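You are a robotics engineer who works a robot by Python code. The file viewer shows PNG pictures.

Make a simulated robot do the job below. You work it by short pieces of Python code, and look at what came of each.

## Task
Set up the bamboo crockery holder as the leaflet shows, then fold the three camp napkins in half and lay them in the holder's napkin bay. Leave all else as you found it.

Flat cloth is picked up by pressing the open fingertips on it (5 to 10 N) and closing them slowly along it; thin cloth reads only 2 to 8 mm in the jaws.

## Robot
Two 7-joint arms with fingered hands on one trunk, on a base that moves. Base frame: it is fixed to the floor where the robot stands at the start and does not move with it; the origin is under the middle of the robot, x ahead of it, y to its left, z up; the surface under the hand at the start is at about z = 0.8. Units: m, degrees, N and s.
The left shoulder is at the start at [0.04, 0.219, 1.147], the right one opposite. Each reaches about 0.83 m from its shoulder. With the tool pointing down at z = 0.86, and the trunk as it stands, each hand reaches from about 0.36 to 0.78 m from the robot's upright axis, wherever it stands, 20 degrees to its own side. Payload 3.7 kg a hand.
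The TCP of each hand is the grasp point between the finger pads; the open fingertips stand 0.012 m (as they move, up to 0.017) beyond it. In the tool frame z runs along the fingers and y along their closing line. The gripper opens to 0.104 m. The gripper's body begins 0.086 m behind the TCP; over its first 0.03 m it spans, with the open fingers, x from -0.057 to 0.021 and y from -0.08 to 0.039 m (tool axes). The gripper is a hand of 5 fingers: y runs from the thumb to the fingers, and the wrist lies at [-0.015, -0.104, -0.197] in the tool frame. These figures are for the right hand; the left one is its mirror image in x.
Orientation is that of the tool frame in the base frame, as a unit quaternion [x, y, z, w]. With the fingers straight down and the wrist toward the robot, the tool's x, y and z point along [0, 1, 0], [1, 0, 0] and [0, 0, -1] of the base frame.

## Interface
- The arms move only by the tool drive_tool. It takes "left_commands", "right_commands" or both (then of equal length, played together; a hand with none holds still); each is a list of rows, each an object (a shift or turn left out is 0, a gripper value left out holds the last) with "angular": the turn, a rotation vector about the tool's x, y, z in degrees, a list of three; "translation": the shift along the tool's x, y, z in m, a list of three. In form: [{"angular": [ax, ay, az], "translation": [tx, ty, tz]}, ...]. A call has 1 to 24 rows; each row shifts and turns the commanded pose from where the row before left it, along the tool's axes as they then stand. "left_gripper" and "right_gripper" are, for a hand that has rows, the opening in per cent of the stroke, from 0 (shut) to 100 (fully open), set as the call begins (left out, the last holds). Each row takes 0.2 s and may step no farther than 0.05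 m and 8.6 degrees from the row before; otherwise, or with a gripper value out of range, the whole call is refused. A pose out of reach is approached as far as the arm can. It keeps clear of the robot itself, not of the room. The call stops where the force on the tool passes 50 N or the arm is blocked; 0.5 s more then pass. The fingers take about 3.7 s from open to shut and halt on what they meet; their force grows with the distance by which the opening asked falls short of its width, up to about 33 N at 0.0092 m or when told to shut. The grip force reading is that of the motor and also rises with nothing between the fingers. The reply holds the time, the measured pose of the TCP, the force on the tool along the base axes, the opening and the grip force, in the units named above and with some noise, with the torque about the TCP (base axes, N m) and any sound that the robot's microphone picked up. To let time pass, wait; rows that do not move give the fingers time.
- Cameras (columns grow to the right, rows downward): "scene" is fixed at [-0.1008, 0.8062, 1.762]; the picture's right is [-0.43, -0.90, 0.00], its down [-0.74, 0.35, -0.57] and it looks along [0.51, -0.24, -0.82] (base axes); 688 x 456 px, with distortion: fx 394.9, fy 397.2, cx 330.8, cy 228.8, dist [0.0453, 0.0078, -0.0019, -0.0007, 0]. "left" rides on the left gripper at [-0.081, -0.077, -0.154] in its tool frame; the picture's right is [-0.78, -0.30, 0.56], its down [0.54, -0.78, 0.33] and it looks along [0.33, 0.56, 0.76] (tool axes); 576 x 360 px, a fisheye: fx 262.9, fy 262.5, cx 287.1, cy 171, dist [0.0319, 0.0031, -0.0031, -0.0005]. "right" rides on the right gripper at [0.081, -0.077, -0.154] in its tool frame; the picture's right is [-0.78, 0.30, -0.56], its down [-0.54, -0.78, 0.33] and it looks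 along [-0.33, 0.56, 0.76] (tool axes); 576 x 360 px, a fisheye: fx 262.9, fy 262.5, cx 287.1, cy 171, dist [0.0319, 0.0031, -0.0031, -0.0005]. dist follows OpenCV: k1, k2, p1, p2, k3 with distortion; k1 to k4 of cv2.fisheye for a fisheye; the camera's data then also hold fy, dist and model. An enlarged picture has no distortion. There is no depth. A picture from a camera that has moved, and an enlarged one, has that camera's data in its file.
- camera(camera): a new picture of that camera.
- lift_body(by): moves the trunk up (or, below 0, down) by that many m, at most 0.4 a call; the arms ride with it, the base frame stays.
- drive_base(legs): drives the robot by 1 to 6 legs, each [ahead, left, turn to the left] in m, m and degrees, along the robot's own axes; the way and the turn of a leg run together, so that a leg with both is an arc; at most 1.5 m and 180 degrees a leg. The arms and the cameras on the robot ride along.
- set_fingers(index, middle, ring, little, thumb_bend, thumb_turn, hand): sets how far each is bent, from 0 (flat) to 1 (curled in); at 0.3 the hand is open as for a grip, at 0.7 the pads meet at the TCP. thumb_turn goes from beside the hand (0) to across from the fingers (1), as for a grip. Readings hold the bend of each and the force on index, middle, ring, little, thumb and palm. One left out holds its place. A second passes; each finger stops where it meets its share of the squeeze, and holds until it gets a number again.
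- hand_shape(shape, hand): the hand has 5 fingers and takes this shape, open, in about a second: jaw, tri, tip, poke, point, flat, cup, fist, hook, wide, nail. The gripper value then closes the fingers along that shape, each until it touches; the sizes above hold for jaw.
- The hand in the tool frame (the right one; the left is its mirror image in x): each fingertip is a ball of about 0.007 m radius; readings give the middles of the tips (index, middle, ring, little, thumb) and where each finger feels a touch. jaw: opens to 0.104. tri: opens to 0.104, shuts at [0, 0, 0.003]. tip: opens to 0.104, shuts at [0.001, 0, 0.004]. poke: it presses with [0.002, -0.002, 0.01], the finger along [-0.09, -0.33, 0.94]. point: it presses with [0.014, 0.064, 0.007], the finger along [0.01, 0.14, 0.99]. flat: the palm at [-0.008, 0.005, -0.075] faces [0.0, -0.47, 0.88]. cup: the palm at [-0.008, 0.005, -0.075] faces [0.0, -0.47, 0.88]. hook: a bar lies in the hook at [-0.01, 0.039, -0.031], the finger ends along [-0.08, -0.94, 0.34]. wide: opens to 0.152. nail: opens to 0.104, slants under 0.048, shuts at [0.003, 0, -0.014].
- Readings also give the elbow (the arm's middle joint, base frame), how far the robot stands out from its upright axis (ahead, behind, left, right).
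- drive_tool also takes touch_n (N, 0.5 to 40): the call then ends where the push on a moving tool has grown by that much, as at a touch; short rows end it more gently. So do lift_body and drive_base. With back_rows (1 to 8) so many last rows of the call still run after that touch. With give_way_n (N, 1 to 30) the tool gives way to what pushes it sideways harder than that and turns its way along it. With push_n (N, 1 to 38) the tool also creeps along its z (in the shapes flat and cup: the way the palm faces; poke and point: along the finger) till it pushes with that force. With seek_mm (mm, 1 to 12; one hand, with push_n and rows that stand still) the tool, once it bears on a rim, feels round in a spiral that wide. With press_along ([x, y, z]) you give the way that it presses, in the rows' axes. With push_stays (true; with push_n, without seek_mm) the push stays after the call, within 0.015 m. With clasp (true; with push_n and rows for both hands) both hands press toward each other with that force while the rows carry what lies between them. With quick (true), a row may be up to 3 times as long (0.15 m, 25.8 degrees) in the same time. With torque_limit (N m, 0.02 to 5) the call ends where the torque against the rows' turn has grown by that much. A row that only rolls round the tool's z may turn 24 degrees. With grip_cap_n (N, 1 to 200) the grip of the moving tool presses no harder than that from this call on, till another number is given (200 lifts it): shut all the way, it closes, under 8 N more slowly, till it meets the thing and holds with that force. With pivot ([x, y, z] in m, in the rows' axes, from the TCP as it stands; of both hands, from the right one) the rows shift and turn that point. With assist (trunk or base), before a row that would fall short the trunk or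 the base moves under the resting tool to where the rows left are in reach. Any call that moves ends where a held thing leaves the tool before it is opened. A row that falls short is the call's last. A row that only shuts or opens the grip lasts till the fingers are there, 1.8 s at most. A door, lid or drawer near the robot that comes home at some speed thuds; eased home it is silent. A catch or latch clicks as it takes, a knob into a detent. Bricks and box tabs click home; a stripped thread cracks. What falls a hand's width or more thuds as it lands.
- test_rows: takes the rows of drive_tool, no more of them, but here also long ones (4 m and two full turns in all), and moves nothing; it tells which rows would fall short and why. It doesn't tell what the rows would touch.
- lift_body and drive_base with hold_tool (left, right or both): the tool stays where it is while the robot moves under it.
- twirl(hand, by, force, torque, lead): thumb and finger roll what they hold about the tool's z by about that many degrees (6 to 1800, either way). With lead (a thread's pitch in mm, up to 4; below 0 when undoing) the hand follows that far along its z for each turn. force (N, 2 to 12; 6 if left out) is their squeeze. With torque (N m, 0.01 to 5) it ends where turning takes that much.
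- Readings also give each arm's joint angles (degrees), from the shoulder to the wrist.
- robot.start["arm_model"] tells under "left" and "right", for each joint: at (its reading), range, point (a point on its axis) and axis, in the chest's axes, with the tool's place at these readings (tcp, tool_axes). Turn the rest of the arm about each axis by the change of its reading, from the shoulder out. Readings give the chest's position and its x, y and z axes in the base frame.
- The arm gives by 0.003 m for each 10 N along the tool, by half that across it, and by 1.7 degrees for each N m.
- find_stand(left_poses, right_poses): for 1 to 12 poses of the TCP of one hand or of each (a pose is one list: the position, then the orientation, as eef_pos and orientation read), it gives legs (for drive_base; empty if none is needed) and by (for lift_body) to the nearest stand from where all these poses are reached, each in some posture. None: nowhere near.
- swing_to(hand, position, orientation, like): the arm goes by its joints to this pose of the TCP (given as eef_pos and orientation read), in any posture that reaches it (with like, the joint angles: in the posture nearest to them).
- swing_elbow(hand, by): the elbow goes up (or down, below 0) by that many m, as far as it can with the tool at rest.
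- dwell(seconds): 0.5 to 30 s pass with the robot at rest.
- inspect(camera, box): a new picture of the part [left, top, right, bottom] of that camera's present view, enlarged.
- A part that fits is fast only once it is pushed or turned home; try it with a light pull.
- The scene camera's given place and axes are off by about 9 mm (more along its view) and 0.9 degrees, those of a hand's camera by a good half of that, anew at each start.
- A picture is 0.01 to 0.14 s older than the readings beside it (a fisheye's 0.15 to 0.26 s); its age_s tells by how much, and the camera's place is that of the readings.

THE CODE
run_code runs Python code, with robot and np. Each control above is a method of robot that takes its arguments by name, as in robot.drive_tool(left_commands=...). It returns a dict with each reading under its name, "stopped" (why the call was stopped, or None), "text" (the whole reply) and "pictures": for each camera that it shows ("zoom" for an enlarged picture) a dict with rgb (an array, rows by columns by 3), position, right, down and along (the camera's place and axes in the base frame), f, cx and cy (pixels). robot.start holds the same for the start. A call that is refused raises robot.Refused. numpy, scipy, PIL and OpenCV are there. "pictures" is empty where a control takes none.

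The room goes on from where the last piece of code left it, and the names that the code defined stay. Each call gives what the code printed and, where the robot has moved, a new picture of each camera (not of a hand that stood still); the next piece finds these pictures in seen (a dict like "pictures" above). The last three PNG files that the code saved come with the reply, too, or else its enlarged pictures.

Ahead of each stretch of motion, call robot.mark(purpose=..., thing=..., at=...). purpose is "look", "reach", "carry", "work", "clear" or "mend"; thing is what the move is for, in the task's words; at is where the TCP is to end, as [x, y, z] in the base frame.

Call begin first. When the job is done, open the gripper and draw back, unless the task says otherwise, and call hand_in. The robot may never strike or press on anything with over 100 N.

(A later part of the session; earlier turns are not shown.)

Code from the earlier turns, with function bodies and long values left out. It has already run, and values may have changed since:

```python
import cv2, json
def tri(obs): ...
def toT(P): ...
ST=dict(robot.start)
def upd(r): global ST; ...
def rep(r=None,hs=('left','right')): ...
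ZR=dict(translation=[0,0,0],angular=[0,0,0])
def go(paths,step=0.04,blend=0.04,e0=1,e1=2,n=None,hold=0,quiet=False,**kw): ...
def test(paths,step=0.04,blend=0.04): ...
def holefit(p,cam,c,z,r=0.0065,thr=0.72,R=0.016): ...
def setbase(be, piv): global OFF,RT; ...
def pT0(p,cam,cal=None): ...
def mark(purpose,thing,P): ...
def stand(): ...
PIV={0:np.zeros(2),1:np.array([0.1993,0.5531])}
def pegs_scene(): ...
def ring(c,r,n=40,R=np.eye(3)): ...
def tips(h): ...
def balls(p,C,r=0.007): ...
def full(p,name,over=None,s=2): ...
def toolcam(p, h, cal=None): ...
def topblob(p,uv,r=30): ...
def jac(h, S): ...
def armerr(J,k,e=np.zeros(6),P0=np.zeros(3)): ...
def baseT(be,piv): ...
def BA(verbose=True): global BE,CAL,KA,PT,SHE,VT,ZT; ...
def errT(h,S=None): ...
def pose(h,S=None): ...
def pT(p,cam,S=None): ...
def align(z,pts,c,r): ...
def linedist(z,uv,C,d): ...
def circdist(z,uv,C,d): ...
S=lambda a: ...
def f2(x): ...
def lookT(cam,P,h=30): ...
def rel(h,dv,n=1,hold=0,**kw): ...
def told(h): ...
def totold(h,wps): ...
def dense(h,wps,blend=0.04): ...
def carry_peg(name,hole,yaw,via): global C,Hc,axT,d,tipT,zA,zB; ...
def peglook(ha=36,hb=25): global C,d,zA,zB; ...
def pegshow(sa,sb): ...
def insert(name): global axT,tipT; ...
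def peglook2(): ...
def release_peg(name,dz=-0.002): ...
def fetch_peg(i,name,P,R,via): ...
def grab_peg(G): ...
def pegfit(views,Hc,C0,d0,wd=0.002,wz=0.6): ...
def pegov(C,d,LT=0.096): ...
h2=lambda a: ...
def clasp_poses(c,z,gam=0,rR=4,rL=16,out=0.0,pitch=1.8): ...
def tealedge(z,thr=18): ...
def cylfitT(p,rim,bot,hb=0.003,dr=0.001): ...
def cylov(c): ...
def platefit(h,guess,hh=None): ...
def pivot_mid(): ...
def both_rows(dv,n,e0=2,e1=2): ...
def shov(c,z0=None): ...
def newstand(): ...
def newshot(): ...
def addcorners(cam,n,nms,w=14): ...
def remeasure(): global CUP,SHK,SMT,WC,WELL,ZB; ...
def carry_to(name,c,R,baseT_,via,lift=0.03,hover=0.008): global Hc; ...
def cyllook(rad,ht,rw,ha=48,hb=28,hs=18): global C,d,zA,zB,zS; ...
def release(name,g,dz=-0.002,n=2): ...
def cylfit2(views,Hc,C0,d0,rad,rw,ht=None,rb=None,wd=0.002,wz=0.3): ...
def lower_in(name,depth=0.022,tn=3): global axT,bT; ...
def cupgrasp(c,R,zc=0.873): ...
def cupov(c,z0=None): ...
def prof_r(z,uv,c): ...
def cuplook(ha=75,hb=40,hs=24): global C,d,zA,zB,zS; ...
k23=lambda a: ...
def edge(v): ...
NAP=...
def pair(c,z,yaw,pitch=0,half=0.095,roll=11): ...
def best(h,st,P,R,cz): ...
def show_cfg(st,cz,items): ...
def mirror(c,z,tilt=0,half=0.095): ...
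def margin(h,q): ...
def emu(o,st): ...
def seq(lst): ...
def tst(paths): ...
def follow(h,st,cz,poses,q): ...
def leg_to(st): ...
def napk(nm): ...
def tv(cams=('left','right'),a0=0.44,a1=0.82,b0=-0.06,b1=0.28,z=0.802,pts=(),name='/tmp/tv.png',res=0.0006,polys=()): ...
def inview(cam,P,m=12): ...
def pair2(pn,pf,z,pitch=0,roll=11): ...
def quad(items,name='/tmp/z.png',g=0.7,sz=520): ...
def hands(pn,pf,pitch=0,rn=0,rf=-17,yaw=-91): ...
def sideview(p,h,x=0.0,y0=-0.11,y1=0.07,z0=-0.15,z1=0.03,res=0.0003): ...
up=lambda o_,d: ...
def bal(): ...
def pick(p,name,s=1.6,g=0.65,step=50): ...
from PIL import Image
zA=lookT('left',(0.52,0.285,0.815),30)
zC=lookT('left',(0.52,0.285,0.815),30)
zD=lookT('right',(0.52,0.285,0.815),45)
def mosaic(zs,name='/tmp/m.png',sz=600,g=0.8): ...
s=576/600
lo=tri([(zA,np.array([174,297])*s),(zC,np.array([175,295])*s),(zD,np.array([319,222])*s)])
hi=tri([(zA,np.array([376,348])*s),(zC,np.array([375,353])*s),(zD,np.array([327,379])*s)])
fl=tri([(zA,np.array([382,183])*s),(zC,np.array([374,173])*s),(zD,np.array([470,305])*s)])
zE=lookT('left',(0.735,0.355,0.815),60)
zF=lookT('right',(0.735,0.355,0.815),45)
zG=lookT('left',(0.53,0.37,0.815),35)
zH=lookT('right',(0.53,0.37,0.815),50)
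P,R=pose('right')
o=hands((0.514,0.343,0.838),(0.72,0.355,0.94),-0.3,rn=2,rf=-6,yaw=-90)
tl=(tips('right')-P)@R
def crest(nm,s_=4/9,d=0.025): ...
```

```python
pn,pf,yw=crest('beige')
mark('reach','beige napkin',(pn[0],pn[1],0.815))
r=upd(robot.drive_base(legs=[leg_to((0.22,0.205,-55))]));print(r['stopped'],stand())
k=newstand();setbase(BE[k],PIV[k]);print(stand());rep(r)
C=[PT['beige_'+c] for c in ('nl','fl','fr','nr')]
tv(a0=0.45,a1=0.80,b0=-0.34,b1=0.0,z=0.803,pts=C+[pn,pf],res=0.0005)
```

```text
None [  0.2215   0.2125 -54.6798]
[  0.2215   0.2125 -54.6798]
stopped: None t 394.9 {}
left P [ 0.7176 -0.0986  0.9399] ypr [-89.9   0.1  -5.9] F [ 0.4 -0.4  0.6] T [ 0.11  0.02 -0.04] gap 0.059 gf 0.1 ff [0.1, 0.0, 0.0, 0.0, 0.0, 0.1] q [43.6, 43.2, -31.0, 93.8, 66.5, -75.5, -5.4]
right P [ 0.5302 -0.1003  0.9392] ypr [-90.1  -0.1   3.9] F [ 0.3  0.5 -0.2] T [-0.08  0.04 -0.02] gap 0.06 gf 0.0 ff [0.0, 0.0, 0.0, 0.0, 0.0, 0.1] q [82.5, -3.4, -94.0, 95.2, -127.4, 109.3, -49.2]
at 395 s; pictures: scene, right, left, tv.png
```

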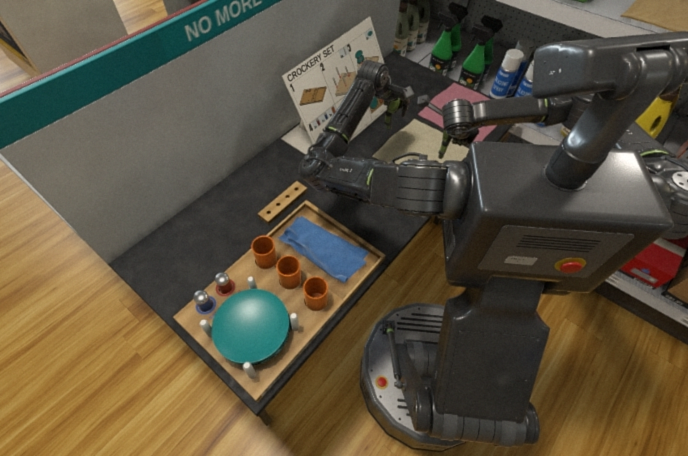

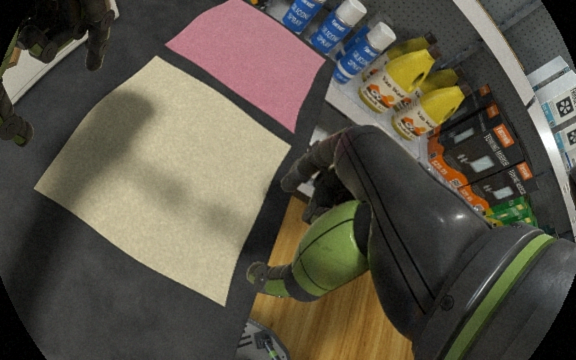

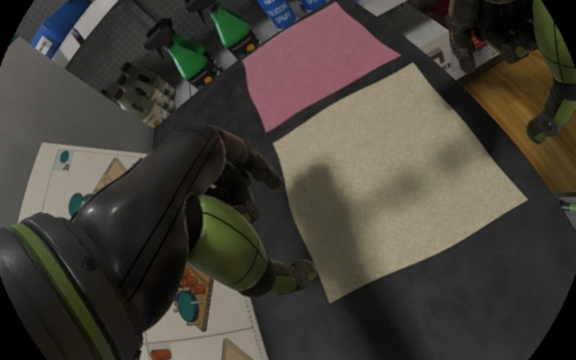

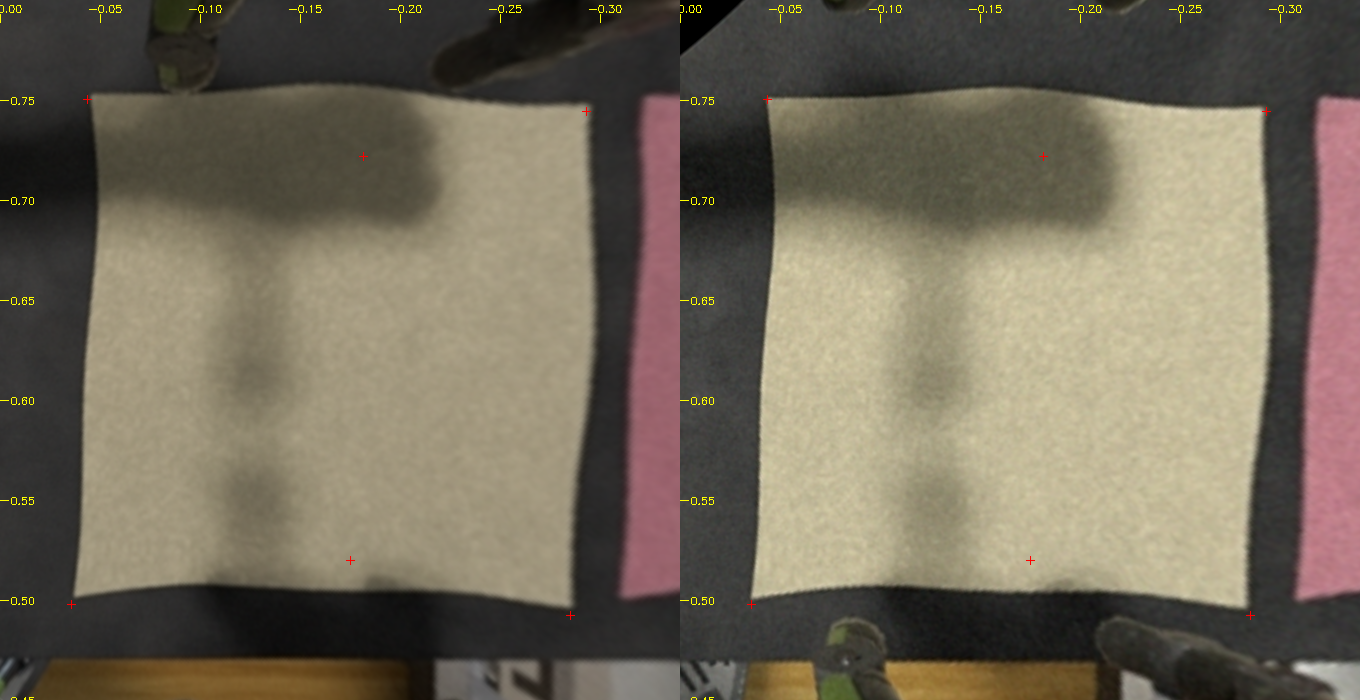

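```python
pn=(0.531,-0.176);pf=(0.731,-0.1835)
oA=hands((pn[0],pn[1]+0.012,0.86),(pf[0],pf[1]+0.012,0.86),-0.3,rn=2,rf=-4.5,yaw=-91.8)
oB=hands((*pn,0.8175),(*pf,0.8175),-0.3,rn=2,rf=-4.5,yaw=-91.8)
test(seq([oA,oB]))
r=go(seq([oA,oB]),step=0.03,hold=2)
F0={h:toT(ST[h+'_contact_force']) for h in ('left','right')};T0={h:toT(ST[h+'_ft_torque']) for h in ('left','right')}
print(tips('left')[[0,4]].round(4),tips('right')[[0,4]].round(4))
quad([('left',(*pf,0.803),70),('right',(*pn,0.803),70),('right',(*pf,0.803),60),('left',(*pn,0.803),60)],g=0.9,sz=550)
```

```text
6 every row is in reach
left fingertips at the last pose, as now bent (base frame): [[0.754, 0.111, 0.813], [0.749, 0.153, 0.863], [0.763, 0.162, 0.871], [0.774, 0.168, 0.876], [0.724, 0.181, 0.814]]
right fingertips at the last pose, as now bent (base frame): [[0.566, 0.035, 0.814], [0.541, 0.067, 0.866], [0.524, 0.063, 0.874], [0.513, 0.059, 0.88], [0.536, 0.104, 0.817]]
stopped: None t 397.0 {'left_mean force': [0.56, -0.39, 0.54], 'right_mean force': [0.15, 0.67, -0.4], "left joints allow a turn about the tool's z of": [30.0, -120.0], "right joints allow a turn about the tool's z of": [60.0, -100.0]}
left P [ 0.7309 -0.1835  0.8172] ypr [-91.6  -0.4  -4.7] F [ 0.3 -0.6  0.6] T [ 0.11  0.02 -0.04] gap 0.059 gf 0.1 ff [0.0, 0.1, 0.0, 0.0, 0.1, 0.0] q [47.2, 26.0, -37.7, 61.5, 60.9, -60.8, -23.3]
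right P [ 0.5312 -0.1758  0.8175] ypr [-91.7  -0.4   2.1] F [ 0.3  0.6 -0.4] T [-0.13  0.04 -0.02] gap 0.06 gf 0.1 ff [0.0, 0.0, 0.0, 0.0, 0.1, 0.1] q [74.0, -0.2, -104.3, 79.3, -135.4, 91.5, -54.8]
[[ 0.7287 -0.2206  0.8127]
 [ 0.7319 -0.1451  0.8142]] [[ 0.53   -0.2127  0.8135]
 [ 0.5323 -0.1383  0.814 ]]
at 397 s; pictures: scene, right, left, z.png
```

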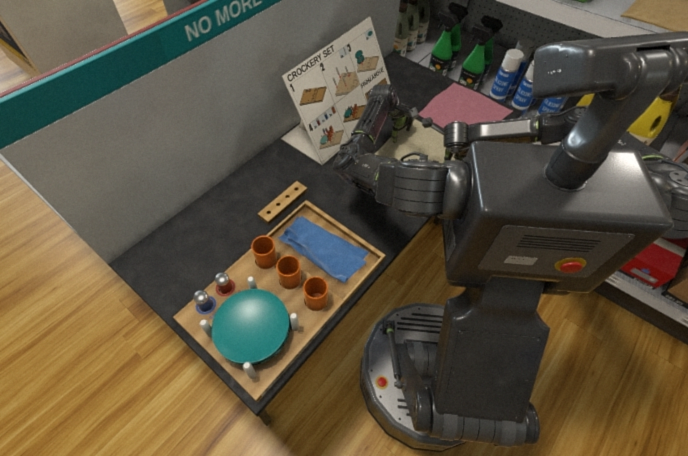

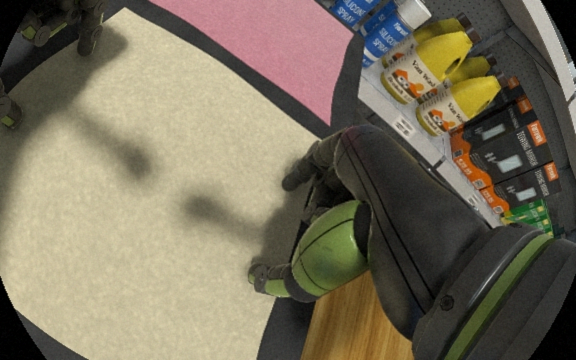

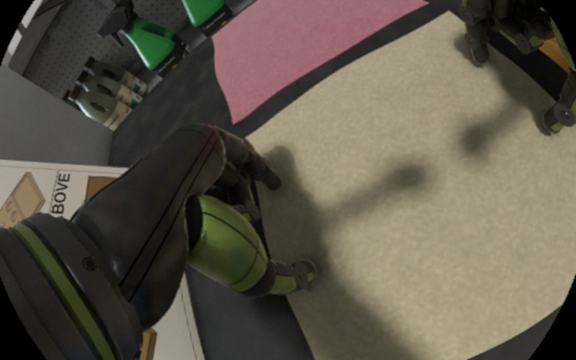

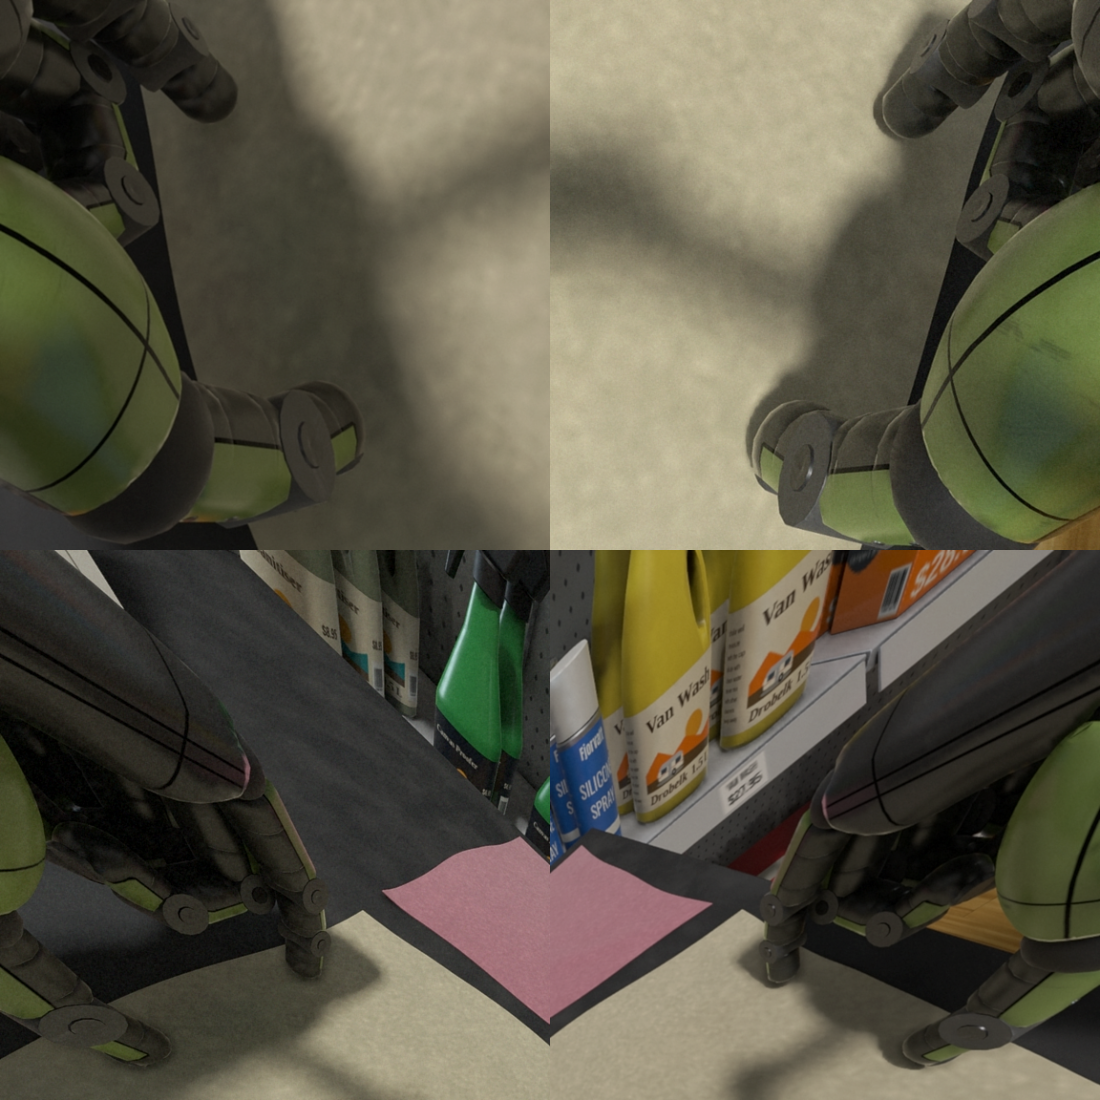

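```python
mark('work','beige napkin',(pn[0],pn[1],0.8125))
rowL=dict(translation=[0,0,0.0025],angular=[-0.4,0,0]);rowR=dict(translation=[0,0,0.003],angular=[0,0,0])
r=upd(robot.drive_tool(left_commands=[rowL]+[ZR]*8,right_commands=[rowR]+[ZR]*8,push_n=5));rep(r);bal()
```

```text
stopped: None t 399.3 {'left_mean force': [0.3, 0.2, 4.39], 'right_mean force': [-0.81, 0.74, 5.02], "left joints allow a turn about the tool's z of": [30.0, -120.0], "right joints allow a turn about the tool's z of": [60.0, -100.0]}
left P [ 0.7303 -0.1842  0.8127] ypr [-91.7   0.2  -4.3] F [-0.1 -0.9  4.2] T [-0.04  0.05 -0.05] gap 0.0454 gf 0.0 ff [0.1, 0.0, 0.1, 0.0, 0.0, 0.0] q [46.7, 25.7, -37.6, 61.0, 60.8, -59.6, -24.0]
right P [ 0.5321 -0.1736  0.8124] ypr [-91.6  -0.7   2.2] F [-0.1  3.4  4.9] T [0.12 0.01 0.01] gap 0.0427 gf 3.9 ff [0.0, 0.1, 0.1, 0.1, 0.0, 0.0] q [73.5, -0.5, -104.6, 78.5, -135.6, 90.6, -54.9]
left Fz 3.6 load at b-0.040 [[0.7295, -0.2119, 0.8091], [0.7303, -0.1553, 0.8111]] None [0.53, 0.96, 0.98, 0.99, 0.52, 1.0]
right Fz 5.3 load at b+0.040 [[0.5326, -0.1958, 0.8093], [0.5337, -0.1434, 0.8101]] None [0.59, 0.96, 0.98, 0.99, 0.5, 1.0]
at 400 s; pictures: scene, right, left
```

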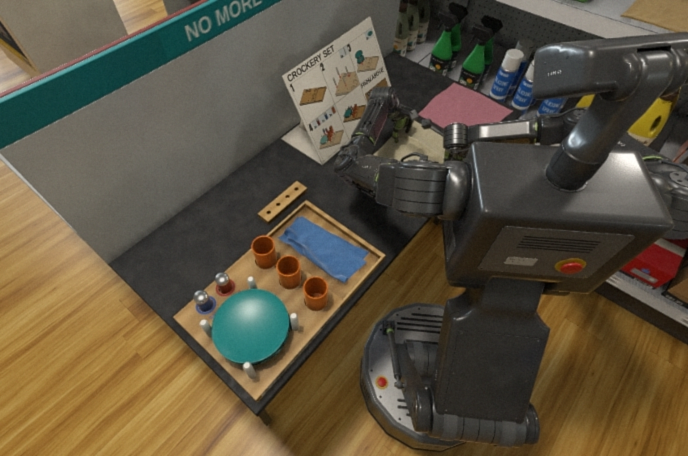

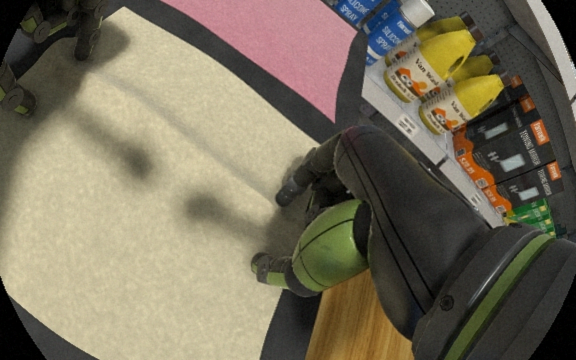

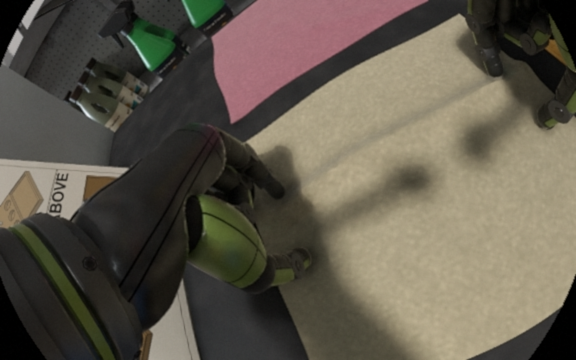

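```python
print(r['text'][:2500])
quad([('left',(*pf,0.803),70),('right',(*pn,0.803),70),('right',(*pf,0.803),60),('left',(*pn,0.803),60)],g=1.0,sz=550)
tv(a0=0.45,a1=0.80,b0=-0.34,b1=0.0,z=0.803,pts=[pn,pf],res=0.0005)
```

```text
time_s: 399.3
left_eef_pos: [0.7391, 0.1439, 0.8118]
left_orientation: [0.978, 0.204, -0.035, 0.007]
left_contact_force: [0.3, -0.9, 4.2]
left_mean force: [0.3, 0.2, 4.39]
left_ft_torque: [-0.06, 0.03, -0.05]
left_finger_gap: 0.0454
left_finger_force: 0.0
left_shape: tip
left_bend: [0.53, 0.96, 0.98, 0.99, 0.52, 1.0]
left_finger forces: [0.1, 0.0, 0.1, 0.0, 0.0, 0.0]
left_fingertips: [[0.0003, 0.0277, 0.0036], [0.009, -0.0039, -0.0523], [0.0256, -0.0076, -0.0595], [0.0358, -0.0081, -0.0646], [-0.0007, -0.0289, 0.0015]]
left_joint angles: [46.7, 25.7, -37.6, 61.0, 60.8, -59.6, -24.0]
left_elbow: [0.5067, 0.451, 1.0111]
right_eef_pos: [0.5512, 0.0713, 0.8138]
right_orientation: [0.978, 0.205, 0.017, -0.016]
right_contact_force: [-1.5, 3.1, 4.9]
right_mean force: [-0.81, 0.74, 5.02]
right_ft_torque: [0.1, 0.06, 0.01]
right_finger_gap: 0.0427
right_finger_force: 3.9
right_shape: tip
right_bend: [0.59, 0.96, 0.98, 0.99, 0.5, 1.0]
right_finger forces: [0.0, 0.1, 0.1, 0.1, 0.0, 0.0]
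right_fingertips: [[0.001, 0.0222, 0.0029], [-0.0075, -0.0039, -0.0511], [-0.0241, -0.0072, -0.0602], [-0.0361, -0.0083, -0.0656], [0.0007, -0.0302, 0.0027]]
right_joint angles: [73.5, -0.5, -104.6, 78.5, -135.6, 90.6, -54.9]
right_elbow: [0.3061, -0.0592, 1.1041]
left joints allow a turn about the tool's z of: [30.0, -120.0]
right joints allow a turn about the tool's z of: [60.0, -100.0]
trunk travel left (down, up): [-0.436, 0.036]
robot x, y, heading: [0.108, 0.2861, -29.7]
stands out: [0.68, 0.32, 0.42, 0.28]
chest position: [0.1095, 0.283, 1.1984]
chest axes: [[0.8665, -0.4992, -0.0017], [0.4992, 0.8665, -0.0013], [0.0021, 0.0003, 1.0]]
at 400 s; pictures: z.png, tv.png
```

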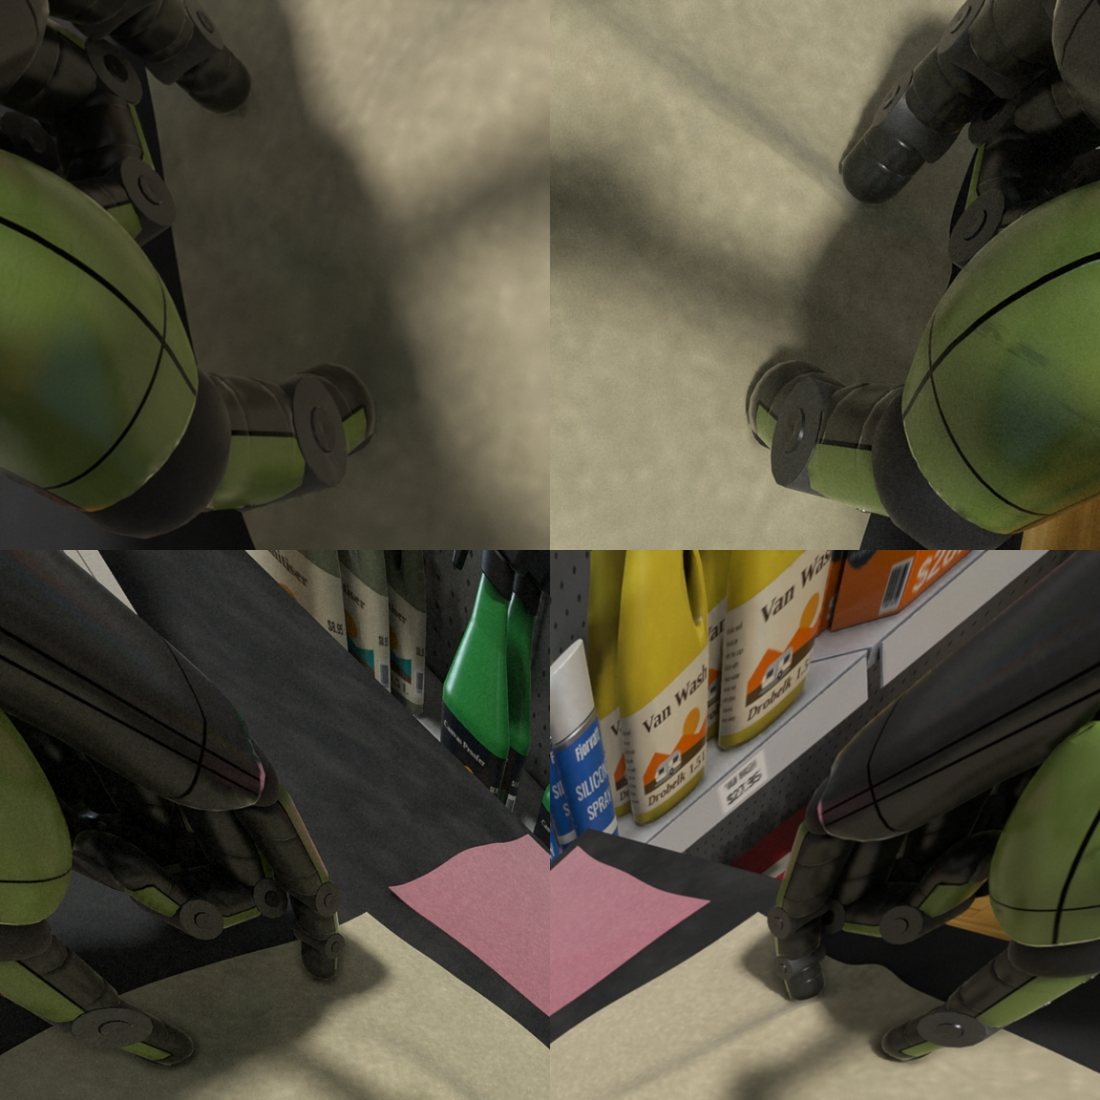

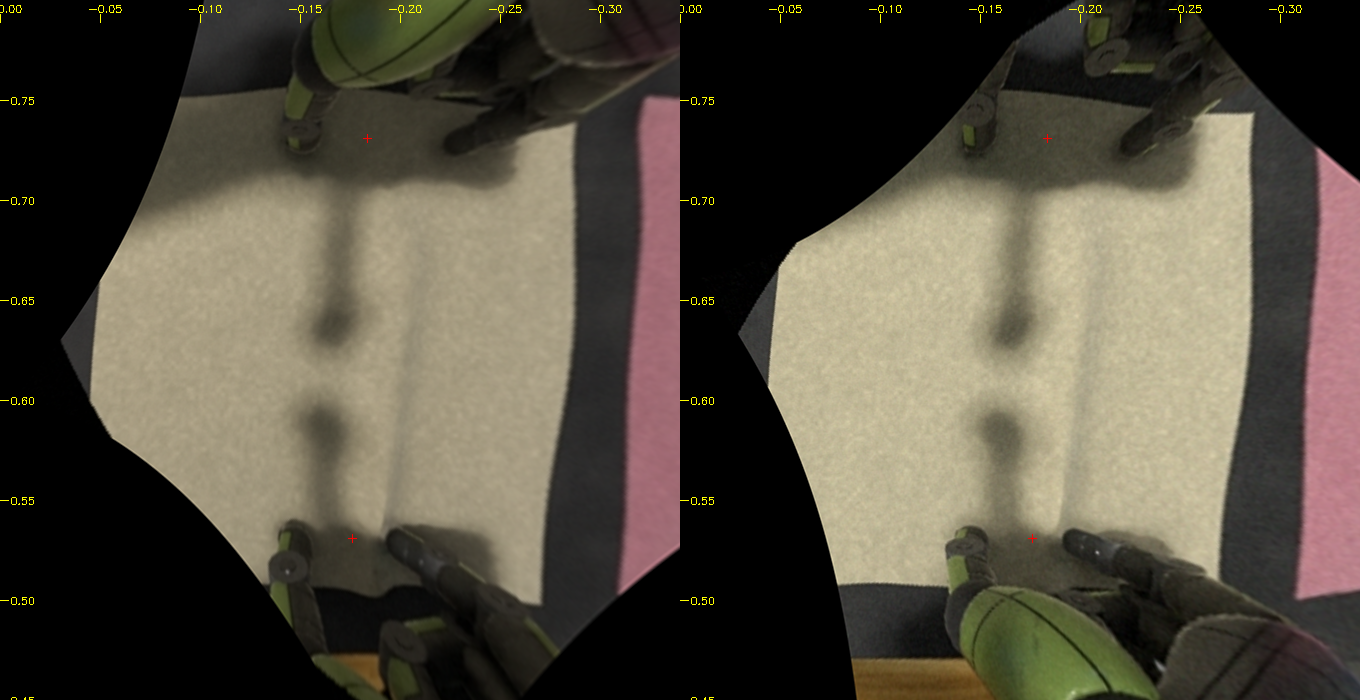

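```python
r=upd(robot.camera(camera='scene'));print([k for k in r if k!='pictures'][:12]);rep(None);bal()
```

```text
['stopped', 'text', 'taken']
left P [ 0.7303 -0.1842  0.8127] ypr [-91.7   0.2  -4.3] F [-0.1 -0.9  4.2] T [-0.04  0.05 -0.05] gap 0.0454 gf 0.0 ff [0.1, 0.0, 0.1, 0.0, 0.0, 0.0] q [46.7, 25.7, -37.6, 61.0, 60.8, -59.6, -24.0]
right P [ 0.5321 -0.1736  0.8124] ypr [-91.6  -0.7   2.2] F [-0.1  3.4  4.9] T [0.12 0.01 0.01] gap 0.0427 gf 3.9 ff [0.0, 0.1, 0.1, 0.1, 0.0, 0.0] q [73.5, -0.5, -104.6, 78.5, -135.6, 90.6, -54.9]
left Fz 3.6 load at b-0.040 [[0.7295, -0.2119, 0.8091], [0.7303, -0.1553, 0.8111]] None [0.53, 0.96, 0.98, 0.99, 0.52, 1.0]
right Fz 5.3 load at b+0.040 [[0.5326, -0.1958, 0.8093], [0.5337, -0.1434, 0.8101]] None [0.59, 0.96, 0.98, 0.99, 0.5, 1.0]
at 400 s; pictures: none, as the robot has not moved
```

```python
r=upd(robot.dwell(seconds=0.5));rep(r);bal()
```

```text
stopped: None t 400.4 {'left_mean force': [1.45, -2.34, 3.66], 'right_mean force': [-0.11, 2.38, 5.42], 'right_touch': [[0.0026, 0.0225, 0.0113], None, None, None, None]}
left P [ 0.73   -0.1848  0.8125] ypr [-91.7   0.   -4.3] F [ 0.3 -2.7  3.7] T [ 0.12  0.01 -0.04] gap 0.0624 gf 0.1 ff [0.0, 0.0, 0.1, 0.0, 0.0, 0.1] q [46.7, 25.7, -37.6, 61.0, 60.8, -59.6, -23.9]
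right P [ 0.5322 -0.1744  0.8127] ypr [-91.7  -0.6   2.3] F [0.7 2.1 5.2] T [ 0.08  0.03 -0.02] gap 0.0355 gf 0.6 ff [0.4, 0.0, 0.0, 0.0, 0.0, 0.1] q [73.5, -0.5, -104.6, 78.5, -135.6, 90.7, -54.8]
left Fz 3.1 load at b+0.010 [[0.7286, -0.2218, 0.8088], [0.7305, -0.1448, 0.8095]] None [0.46, 0.93, 0.95, 0.96, 0.45, 1.0]
right Fz 5.6 load at b+0.034 [[0.532, -0.1954, 0.8101], [0.5326, -0.1465, 0.8103]] [[0.0026, 0.0225, 0.0113], None, None, None, None] [0.59, 0.94, 0.97, 0.98, 0.55, 1.0]
at 400 s; pictures: scene, right, left
```

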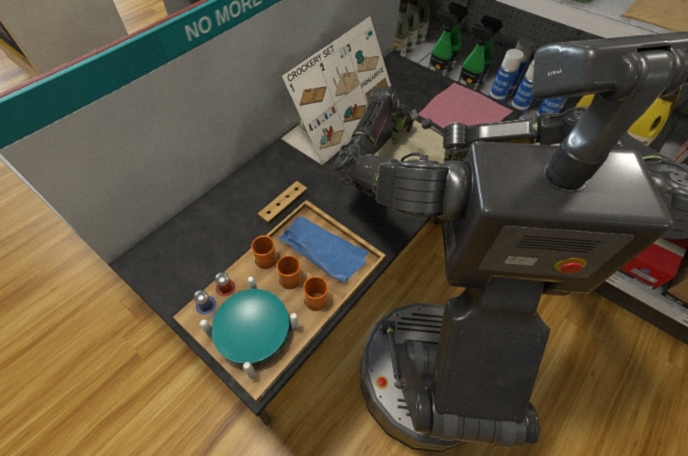

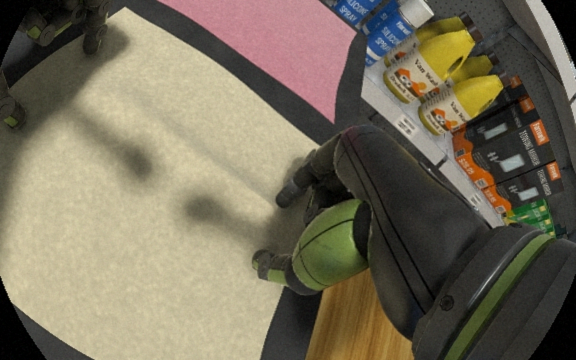

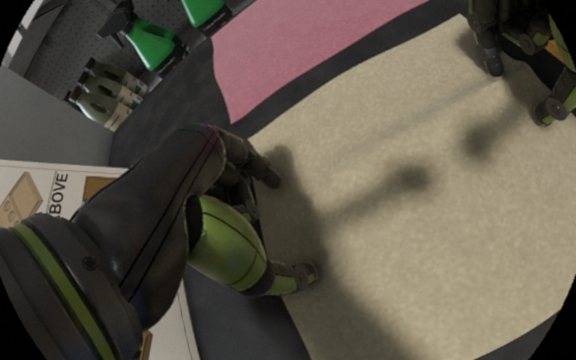

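```python
rowR=dict(translation=[0,0,0],angular=[0.4,0,0])
r=upd(robot.drive_tool(left_commands=[ZR]*5,right_commands=[rowR]+[ZR]*4,push_n=5,grip_cap_n=7,left_gripper=26,right_gripper=26));rep(r);bal()
quad([('left',(*pf,0.803),70),('right',(*pn,0.803),70),('right',(*pf,0.803),60),('left',(*pn,0.803),60)],g=1.0,sz=550)
tv(a0=0.45,a1=0.80,b0=-0.34,b1=0.0,z=0.803,pts=[pn,pf],res=0.0005)
```

```text
stopped: None t 401.9 {'left_mean force': [0.31, -0.93, 5.48], 'right_mean force': [0.41, -0.72, 4.61], 'right_touch': [[0.0042, 0.0143, 0.0117], None, None, None, None], "left joints allow a turn about the tool's z of": [30.0, -120.0], "right joints allow a turn about the tool's z of": [60.0, -100.0]}
left P [ 0.7299 -0.1836  0.8125] ypr [-91.7   0.2  -4.3] F [ 0.2 -0.3  5.7] T [ 0.27  0.01 -0.01] gap 0.0593 gf 0.0 ff [0.0, 0.0, 0.0, 0.0, 0.1, 0.0] q [46.5, 25.9, -37.5, 61.2, 60.9, -59.6, -24.1]
right P [ 0.5317 -0.1768  0.8121] ypr [-91.8  -0.5   2. ] F [-0.1 -1.   6.2] T [-0.18  0.04 -0.04] gap 0.0192 gf 0.8 ff [3.8, 0.0, 0.0, 0.0, 0.0, 0.0] q [73.5, -0.6, -104.6, 77.9, -135.5, 90.6, -55.2]
left Fz 5.1 load at b+0.031 [[0.7287, -0.2203, 0.8082], [0.731, -0.1454, 0.8095]] None [0.47, 0.93, 0.95, 0.96, 0.46, 1.0]
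right Fz 6.6 load at b-0.005 [[0.5321, -0.1896, 0.8092], [0.5341, -0.1606, 0.8099]] [[0.0042, 0.0143, 0.0117], None, None, None, None] [0.66, 0.97, 0.98, 0.99, 0.62, 1.0]
at 402 s; pictures: scene, right, left, z.png, tv.png
```

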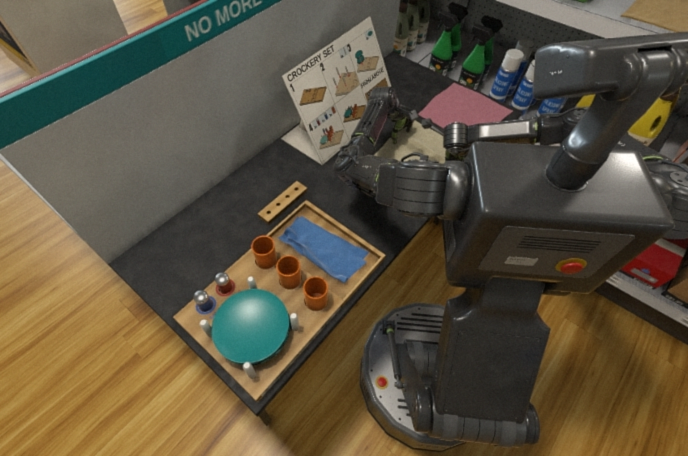

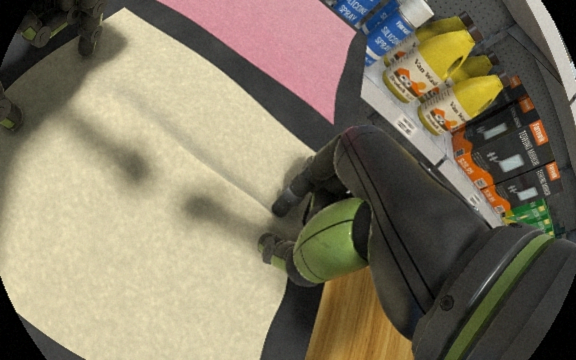

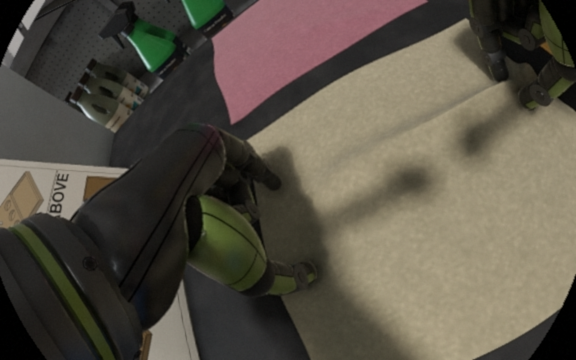

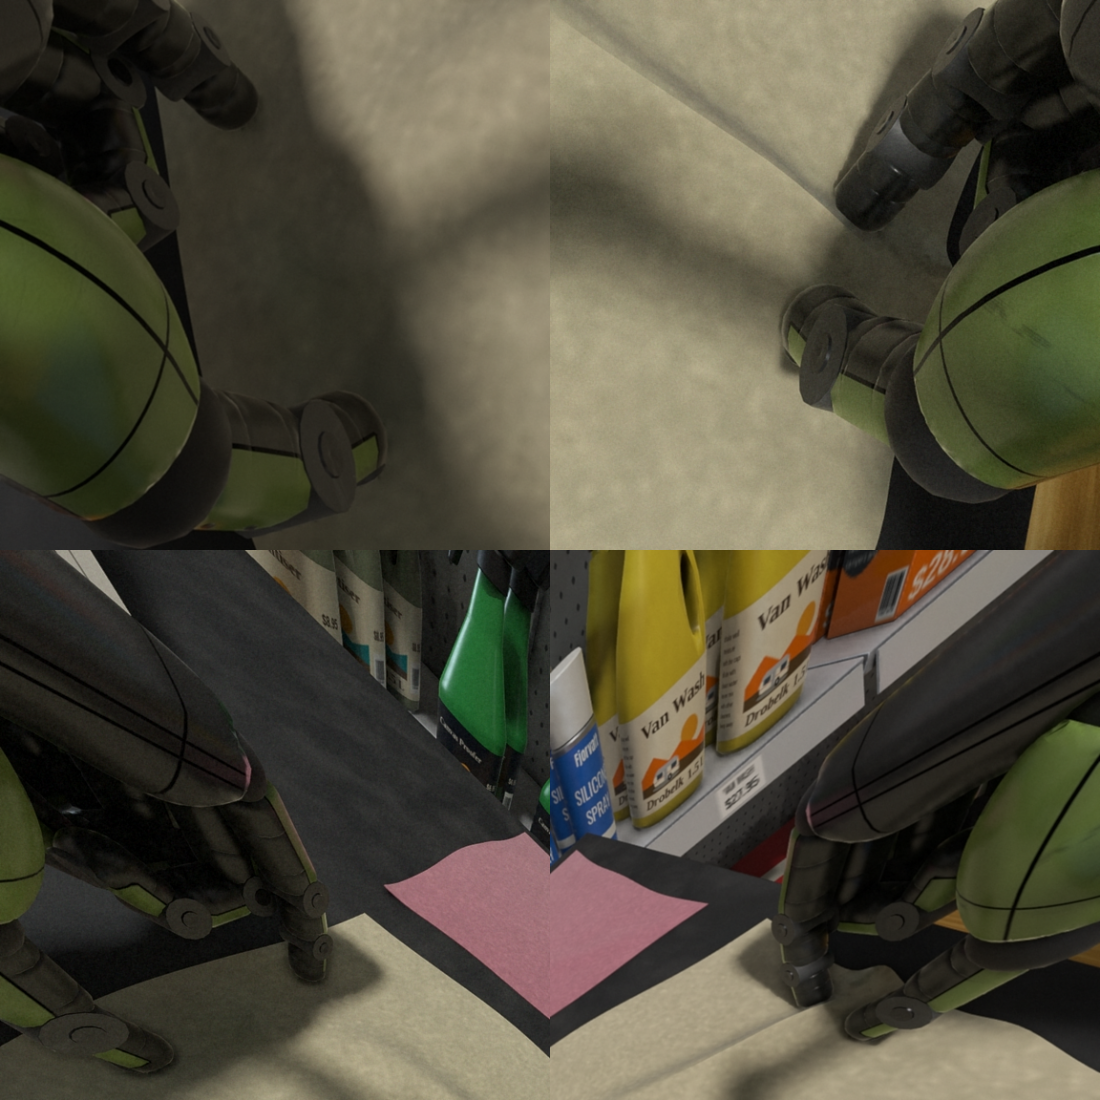

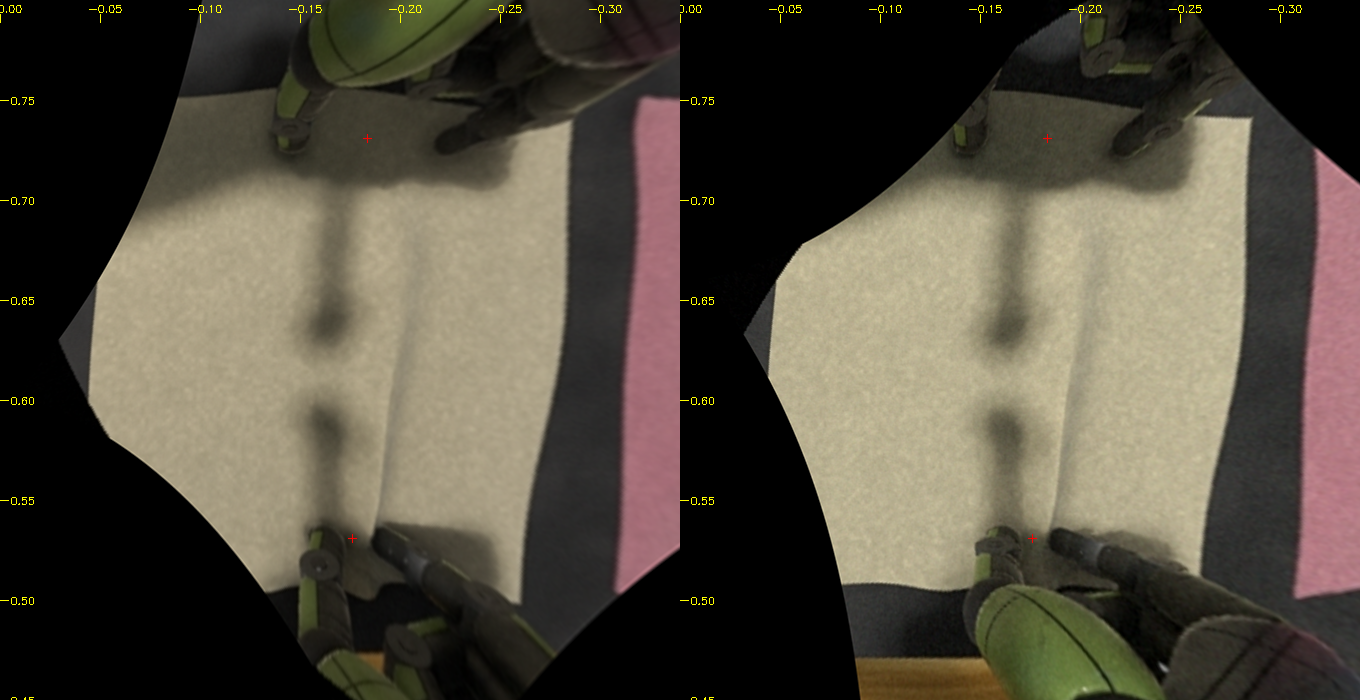

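```python
def enh(z,lo=1,hi=99.5,sz=600):
    im=z['rgb'].astype(float);g=im.mean(2);m=g>np.percentile(g,35);a,b=np.percentile(g[m],lo),np.percentile(g[m],hi)
    a=a-(b-a)*0.6
    return cv2.resize((np.clip((im-a)/(b-a),0,1)*255).astype(np.uint8),(sz,sz))
zs=[lookT('left',(0.52,-0.175,0.81),30),lookT('right',(0.53,-0.175,0.81),45),lookT('left',(0.58,-0.17,0.81),80),lookT('right',(0.60,-0.17,0.81),120)]
ims=[enh(z) for z in zs];Image.fromarray(np.vstack([np.hstack(ims[:2]),np.hstack(ims[2:])])).save('/tmp/m.png')
print(r['text'][:900])
```

```text
time_s: 401.9
left_eef_pos: [0.7385, 0.1443, 0.8116]
left_orientation: [0.978, 0.204, -0.035, 0.007]
left_contact_force: [0.3, -0.2, 5.7]
left_mean force: [0.31, -0.93, 5.48]
left_ft_torque: [0.24, 0.12, -0.01]
left_finger_gap: 0.0593
left_finger_force: 0.0
left_shape: tip
left_bend: [0.47, 0.93, 0.95, 0.96, 0.46, 1.0]
left_finger forces: [0.0, 0.0, 0.0, 0.0, 0.1, 0.0]
left_fingertips: [[0.0002, 0.0367, 0.0044], [0.0091, -0.0046, -0.0468], [0.0252, -0.0069, -0.0545], [0.0355, -0.0085, -0.0618], [0.0002, -0.0382, 0.0028]]
left_joint angles: [46.5, 25.9, -37.5, 61.2, 60.9, -59.6, -24.1]
left_elbow: [0.507, 0.4519, 1.01]
right_eef_pos: [0.5522, 0.0683, 0.8134]
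right_orientation: [0.979, 0.203, 0.016, -0.014]
right_contact_force: [0.3, -1.0, 6.2]
right_mean force: [0.41, -0.72, 4.61]
right_ft_torque: [-0.18, -0.04, -0.04]
right_finger_gap: 0.0192
right_finger_force: 0.8
right_shape: tip
righ
at 402 s; pictures: m.png
```

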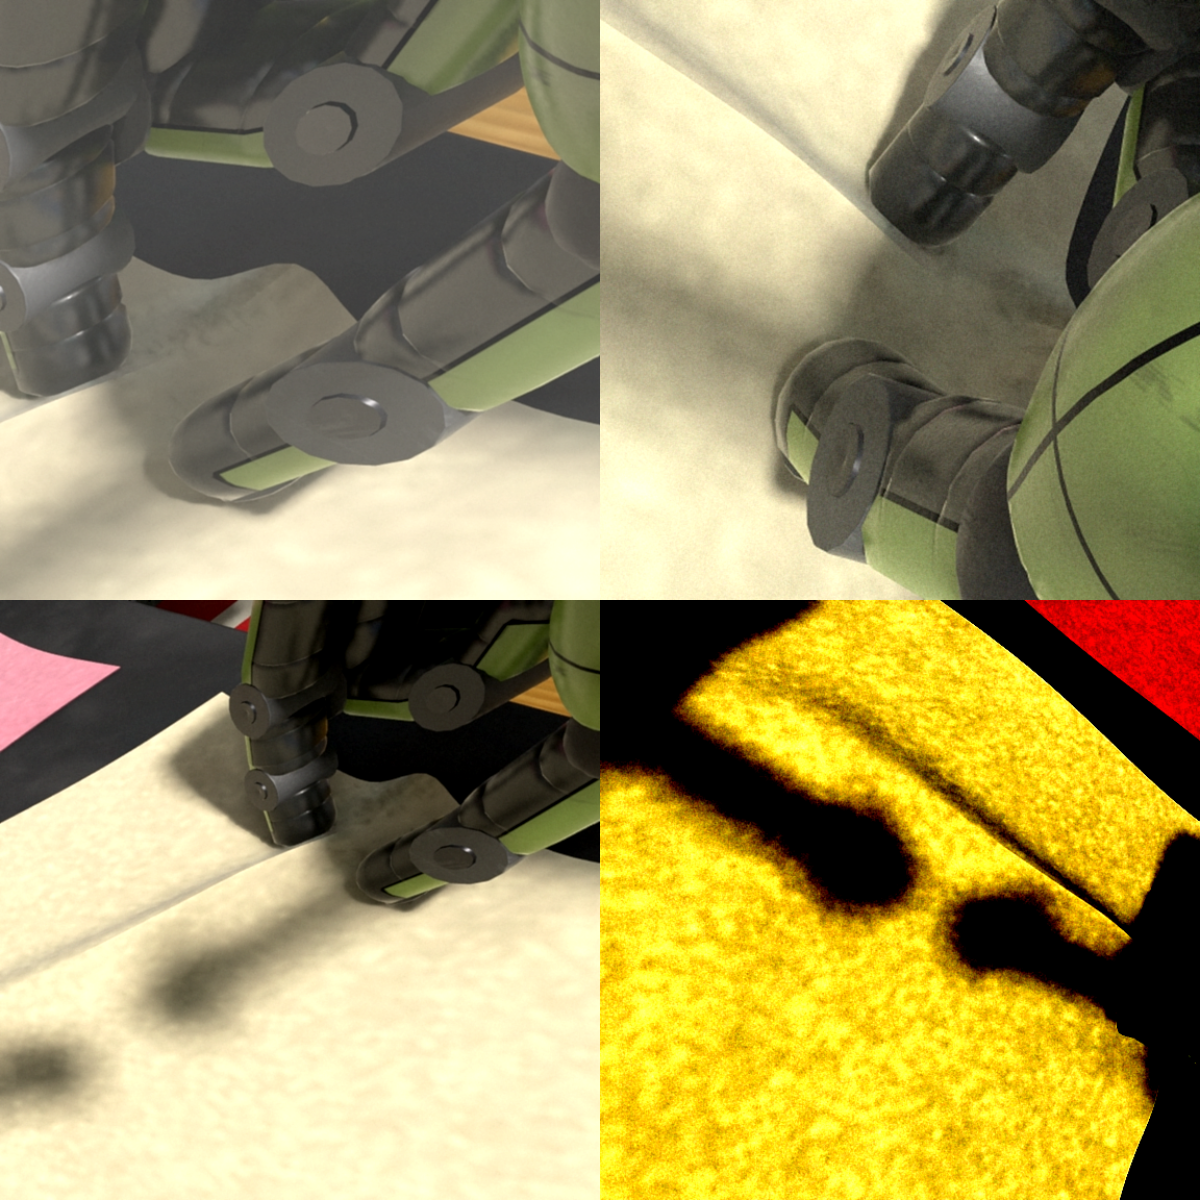

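```python
mark('mend','beige napkin',(0.532,-0.165,0.8125))
r=rel('right',(0,0,0.008),n=1,right_gripper=19,grip_cap_n=200)
o=hands((0.532,-0.165,0.8175),(*pf,0.8175),-0.4,rn=0,rf=-4.5,yaw=-91.8)
r=go({'right':[o['right']]},n=3,hold=2,right_gripper=38)
print(tips('right')[[0,4]].round(4));rep(None,['left'])
def ridge(pn,pf):
    zs=[lookT('left',(pn[0],pn[1],0.81),45),lookT('right',(pf[0],pf[1],0.81),45),lookT('right',(pn[0]+0.01,pn[1],0.81),70),lookT('left',(pf[0]-0.01,pf[1],0.81),70)]
    mosaic(zs,g=0.9,sz=550)
ridge(pn,pf)
tv(a0=0.45,a1=0.80,b0=-0.34,b1=0.0,z=0.803,pts=[pn,pf],res=0.0005)
```

```text
stopped: None t 402.6 {"right joints allow a turn about the tool's z of": [60.0, -100.0]}
right P [ 0.5311 -0.1757  0.8168] ypr [-91.8  -0.5   2.1] F [ 0.4  0.4 -0.2] T [-0.08  0.05 -0.03] gap 0.0192 gf 0.1 ff [0.0, 0.0, 0.0, 0.0, 0.0, 0.0] q [74.0, -0.4, -104.4, 78.9, -135.1, 91.3, -55.0]
stopped: None t 403.9 {'left_mean force': [-0.8, 0.66, 6.64], 'right_mean force': [0.11, 0.39, -0.37], "right joints allow a turn about the tool's z of": [50.0, -90.0]}
right P [ 0.5316 -0.1649  0.818 ] ypr [-91.7  -0.6  -0.3] F [ 0.2  0.4 -0.4] T [-0.1   0.02 -0.01] gap 0.0394 gf 0.2 ff [0.1, 0.0, 0.0, 0.1, 0.0, 0.1] q [71.6, -1.9, -101.0, 77.4, -136.8, 95.1, -58.0]
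[[ 0.5307 -0.1918  0.8141]
 [ 0.5322 -0.1367  0.8153]]
left P [ 0.7308 -0.1838  0.8122] ypr [-91.9   0.1  -4.4] F [0.1 0.7 6.3] T [ 0.24  0.03 -0.05] gap 0.059 gf 0.1 ff [0.0, 0.0, 0.0, 0.0, 0.0, 0.0] q [46.6, 25.8, -37.5, 61.0, 61.0, -59.7, -24.2]
at 404 s; pictures: scene, right, m.png, tv.png
```

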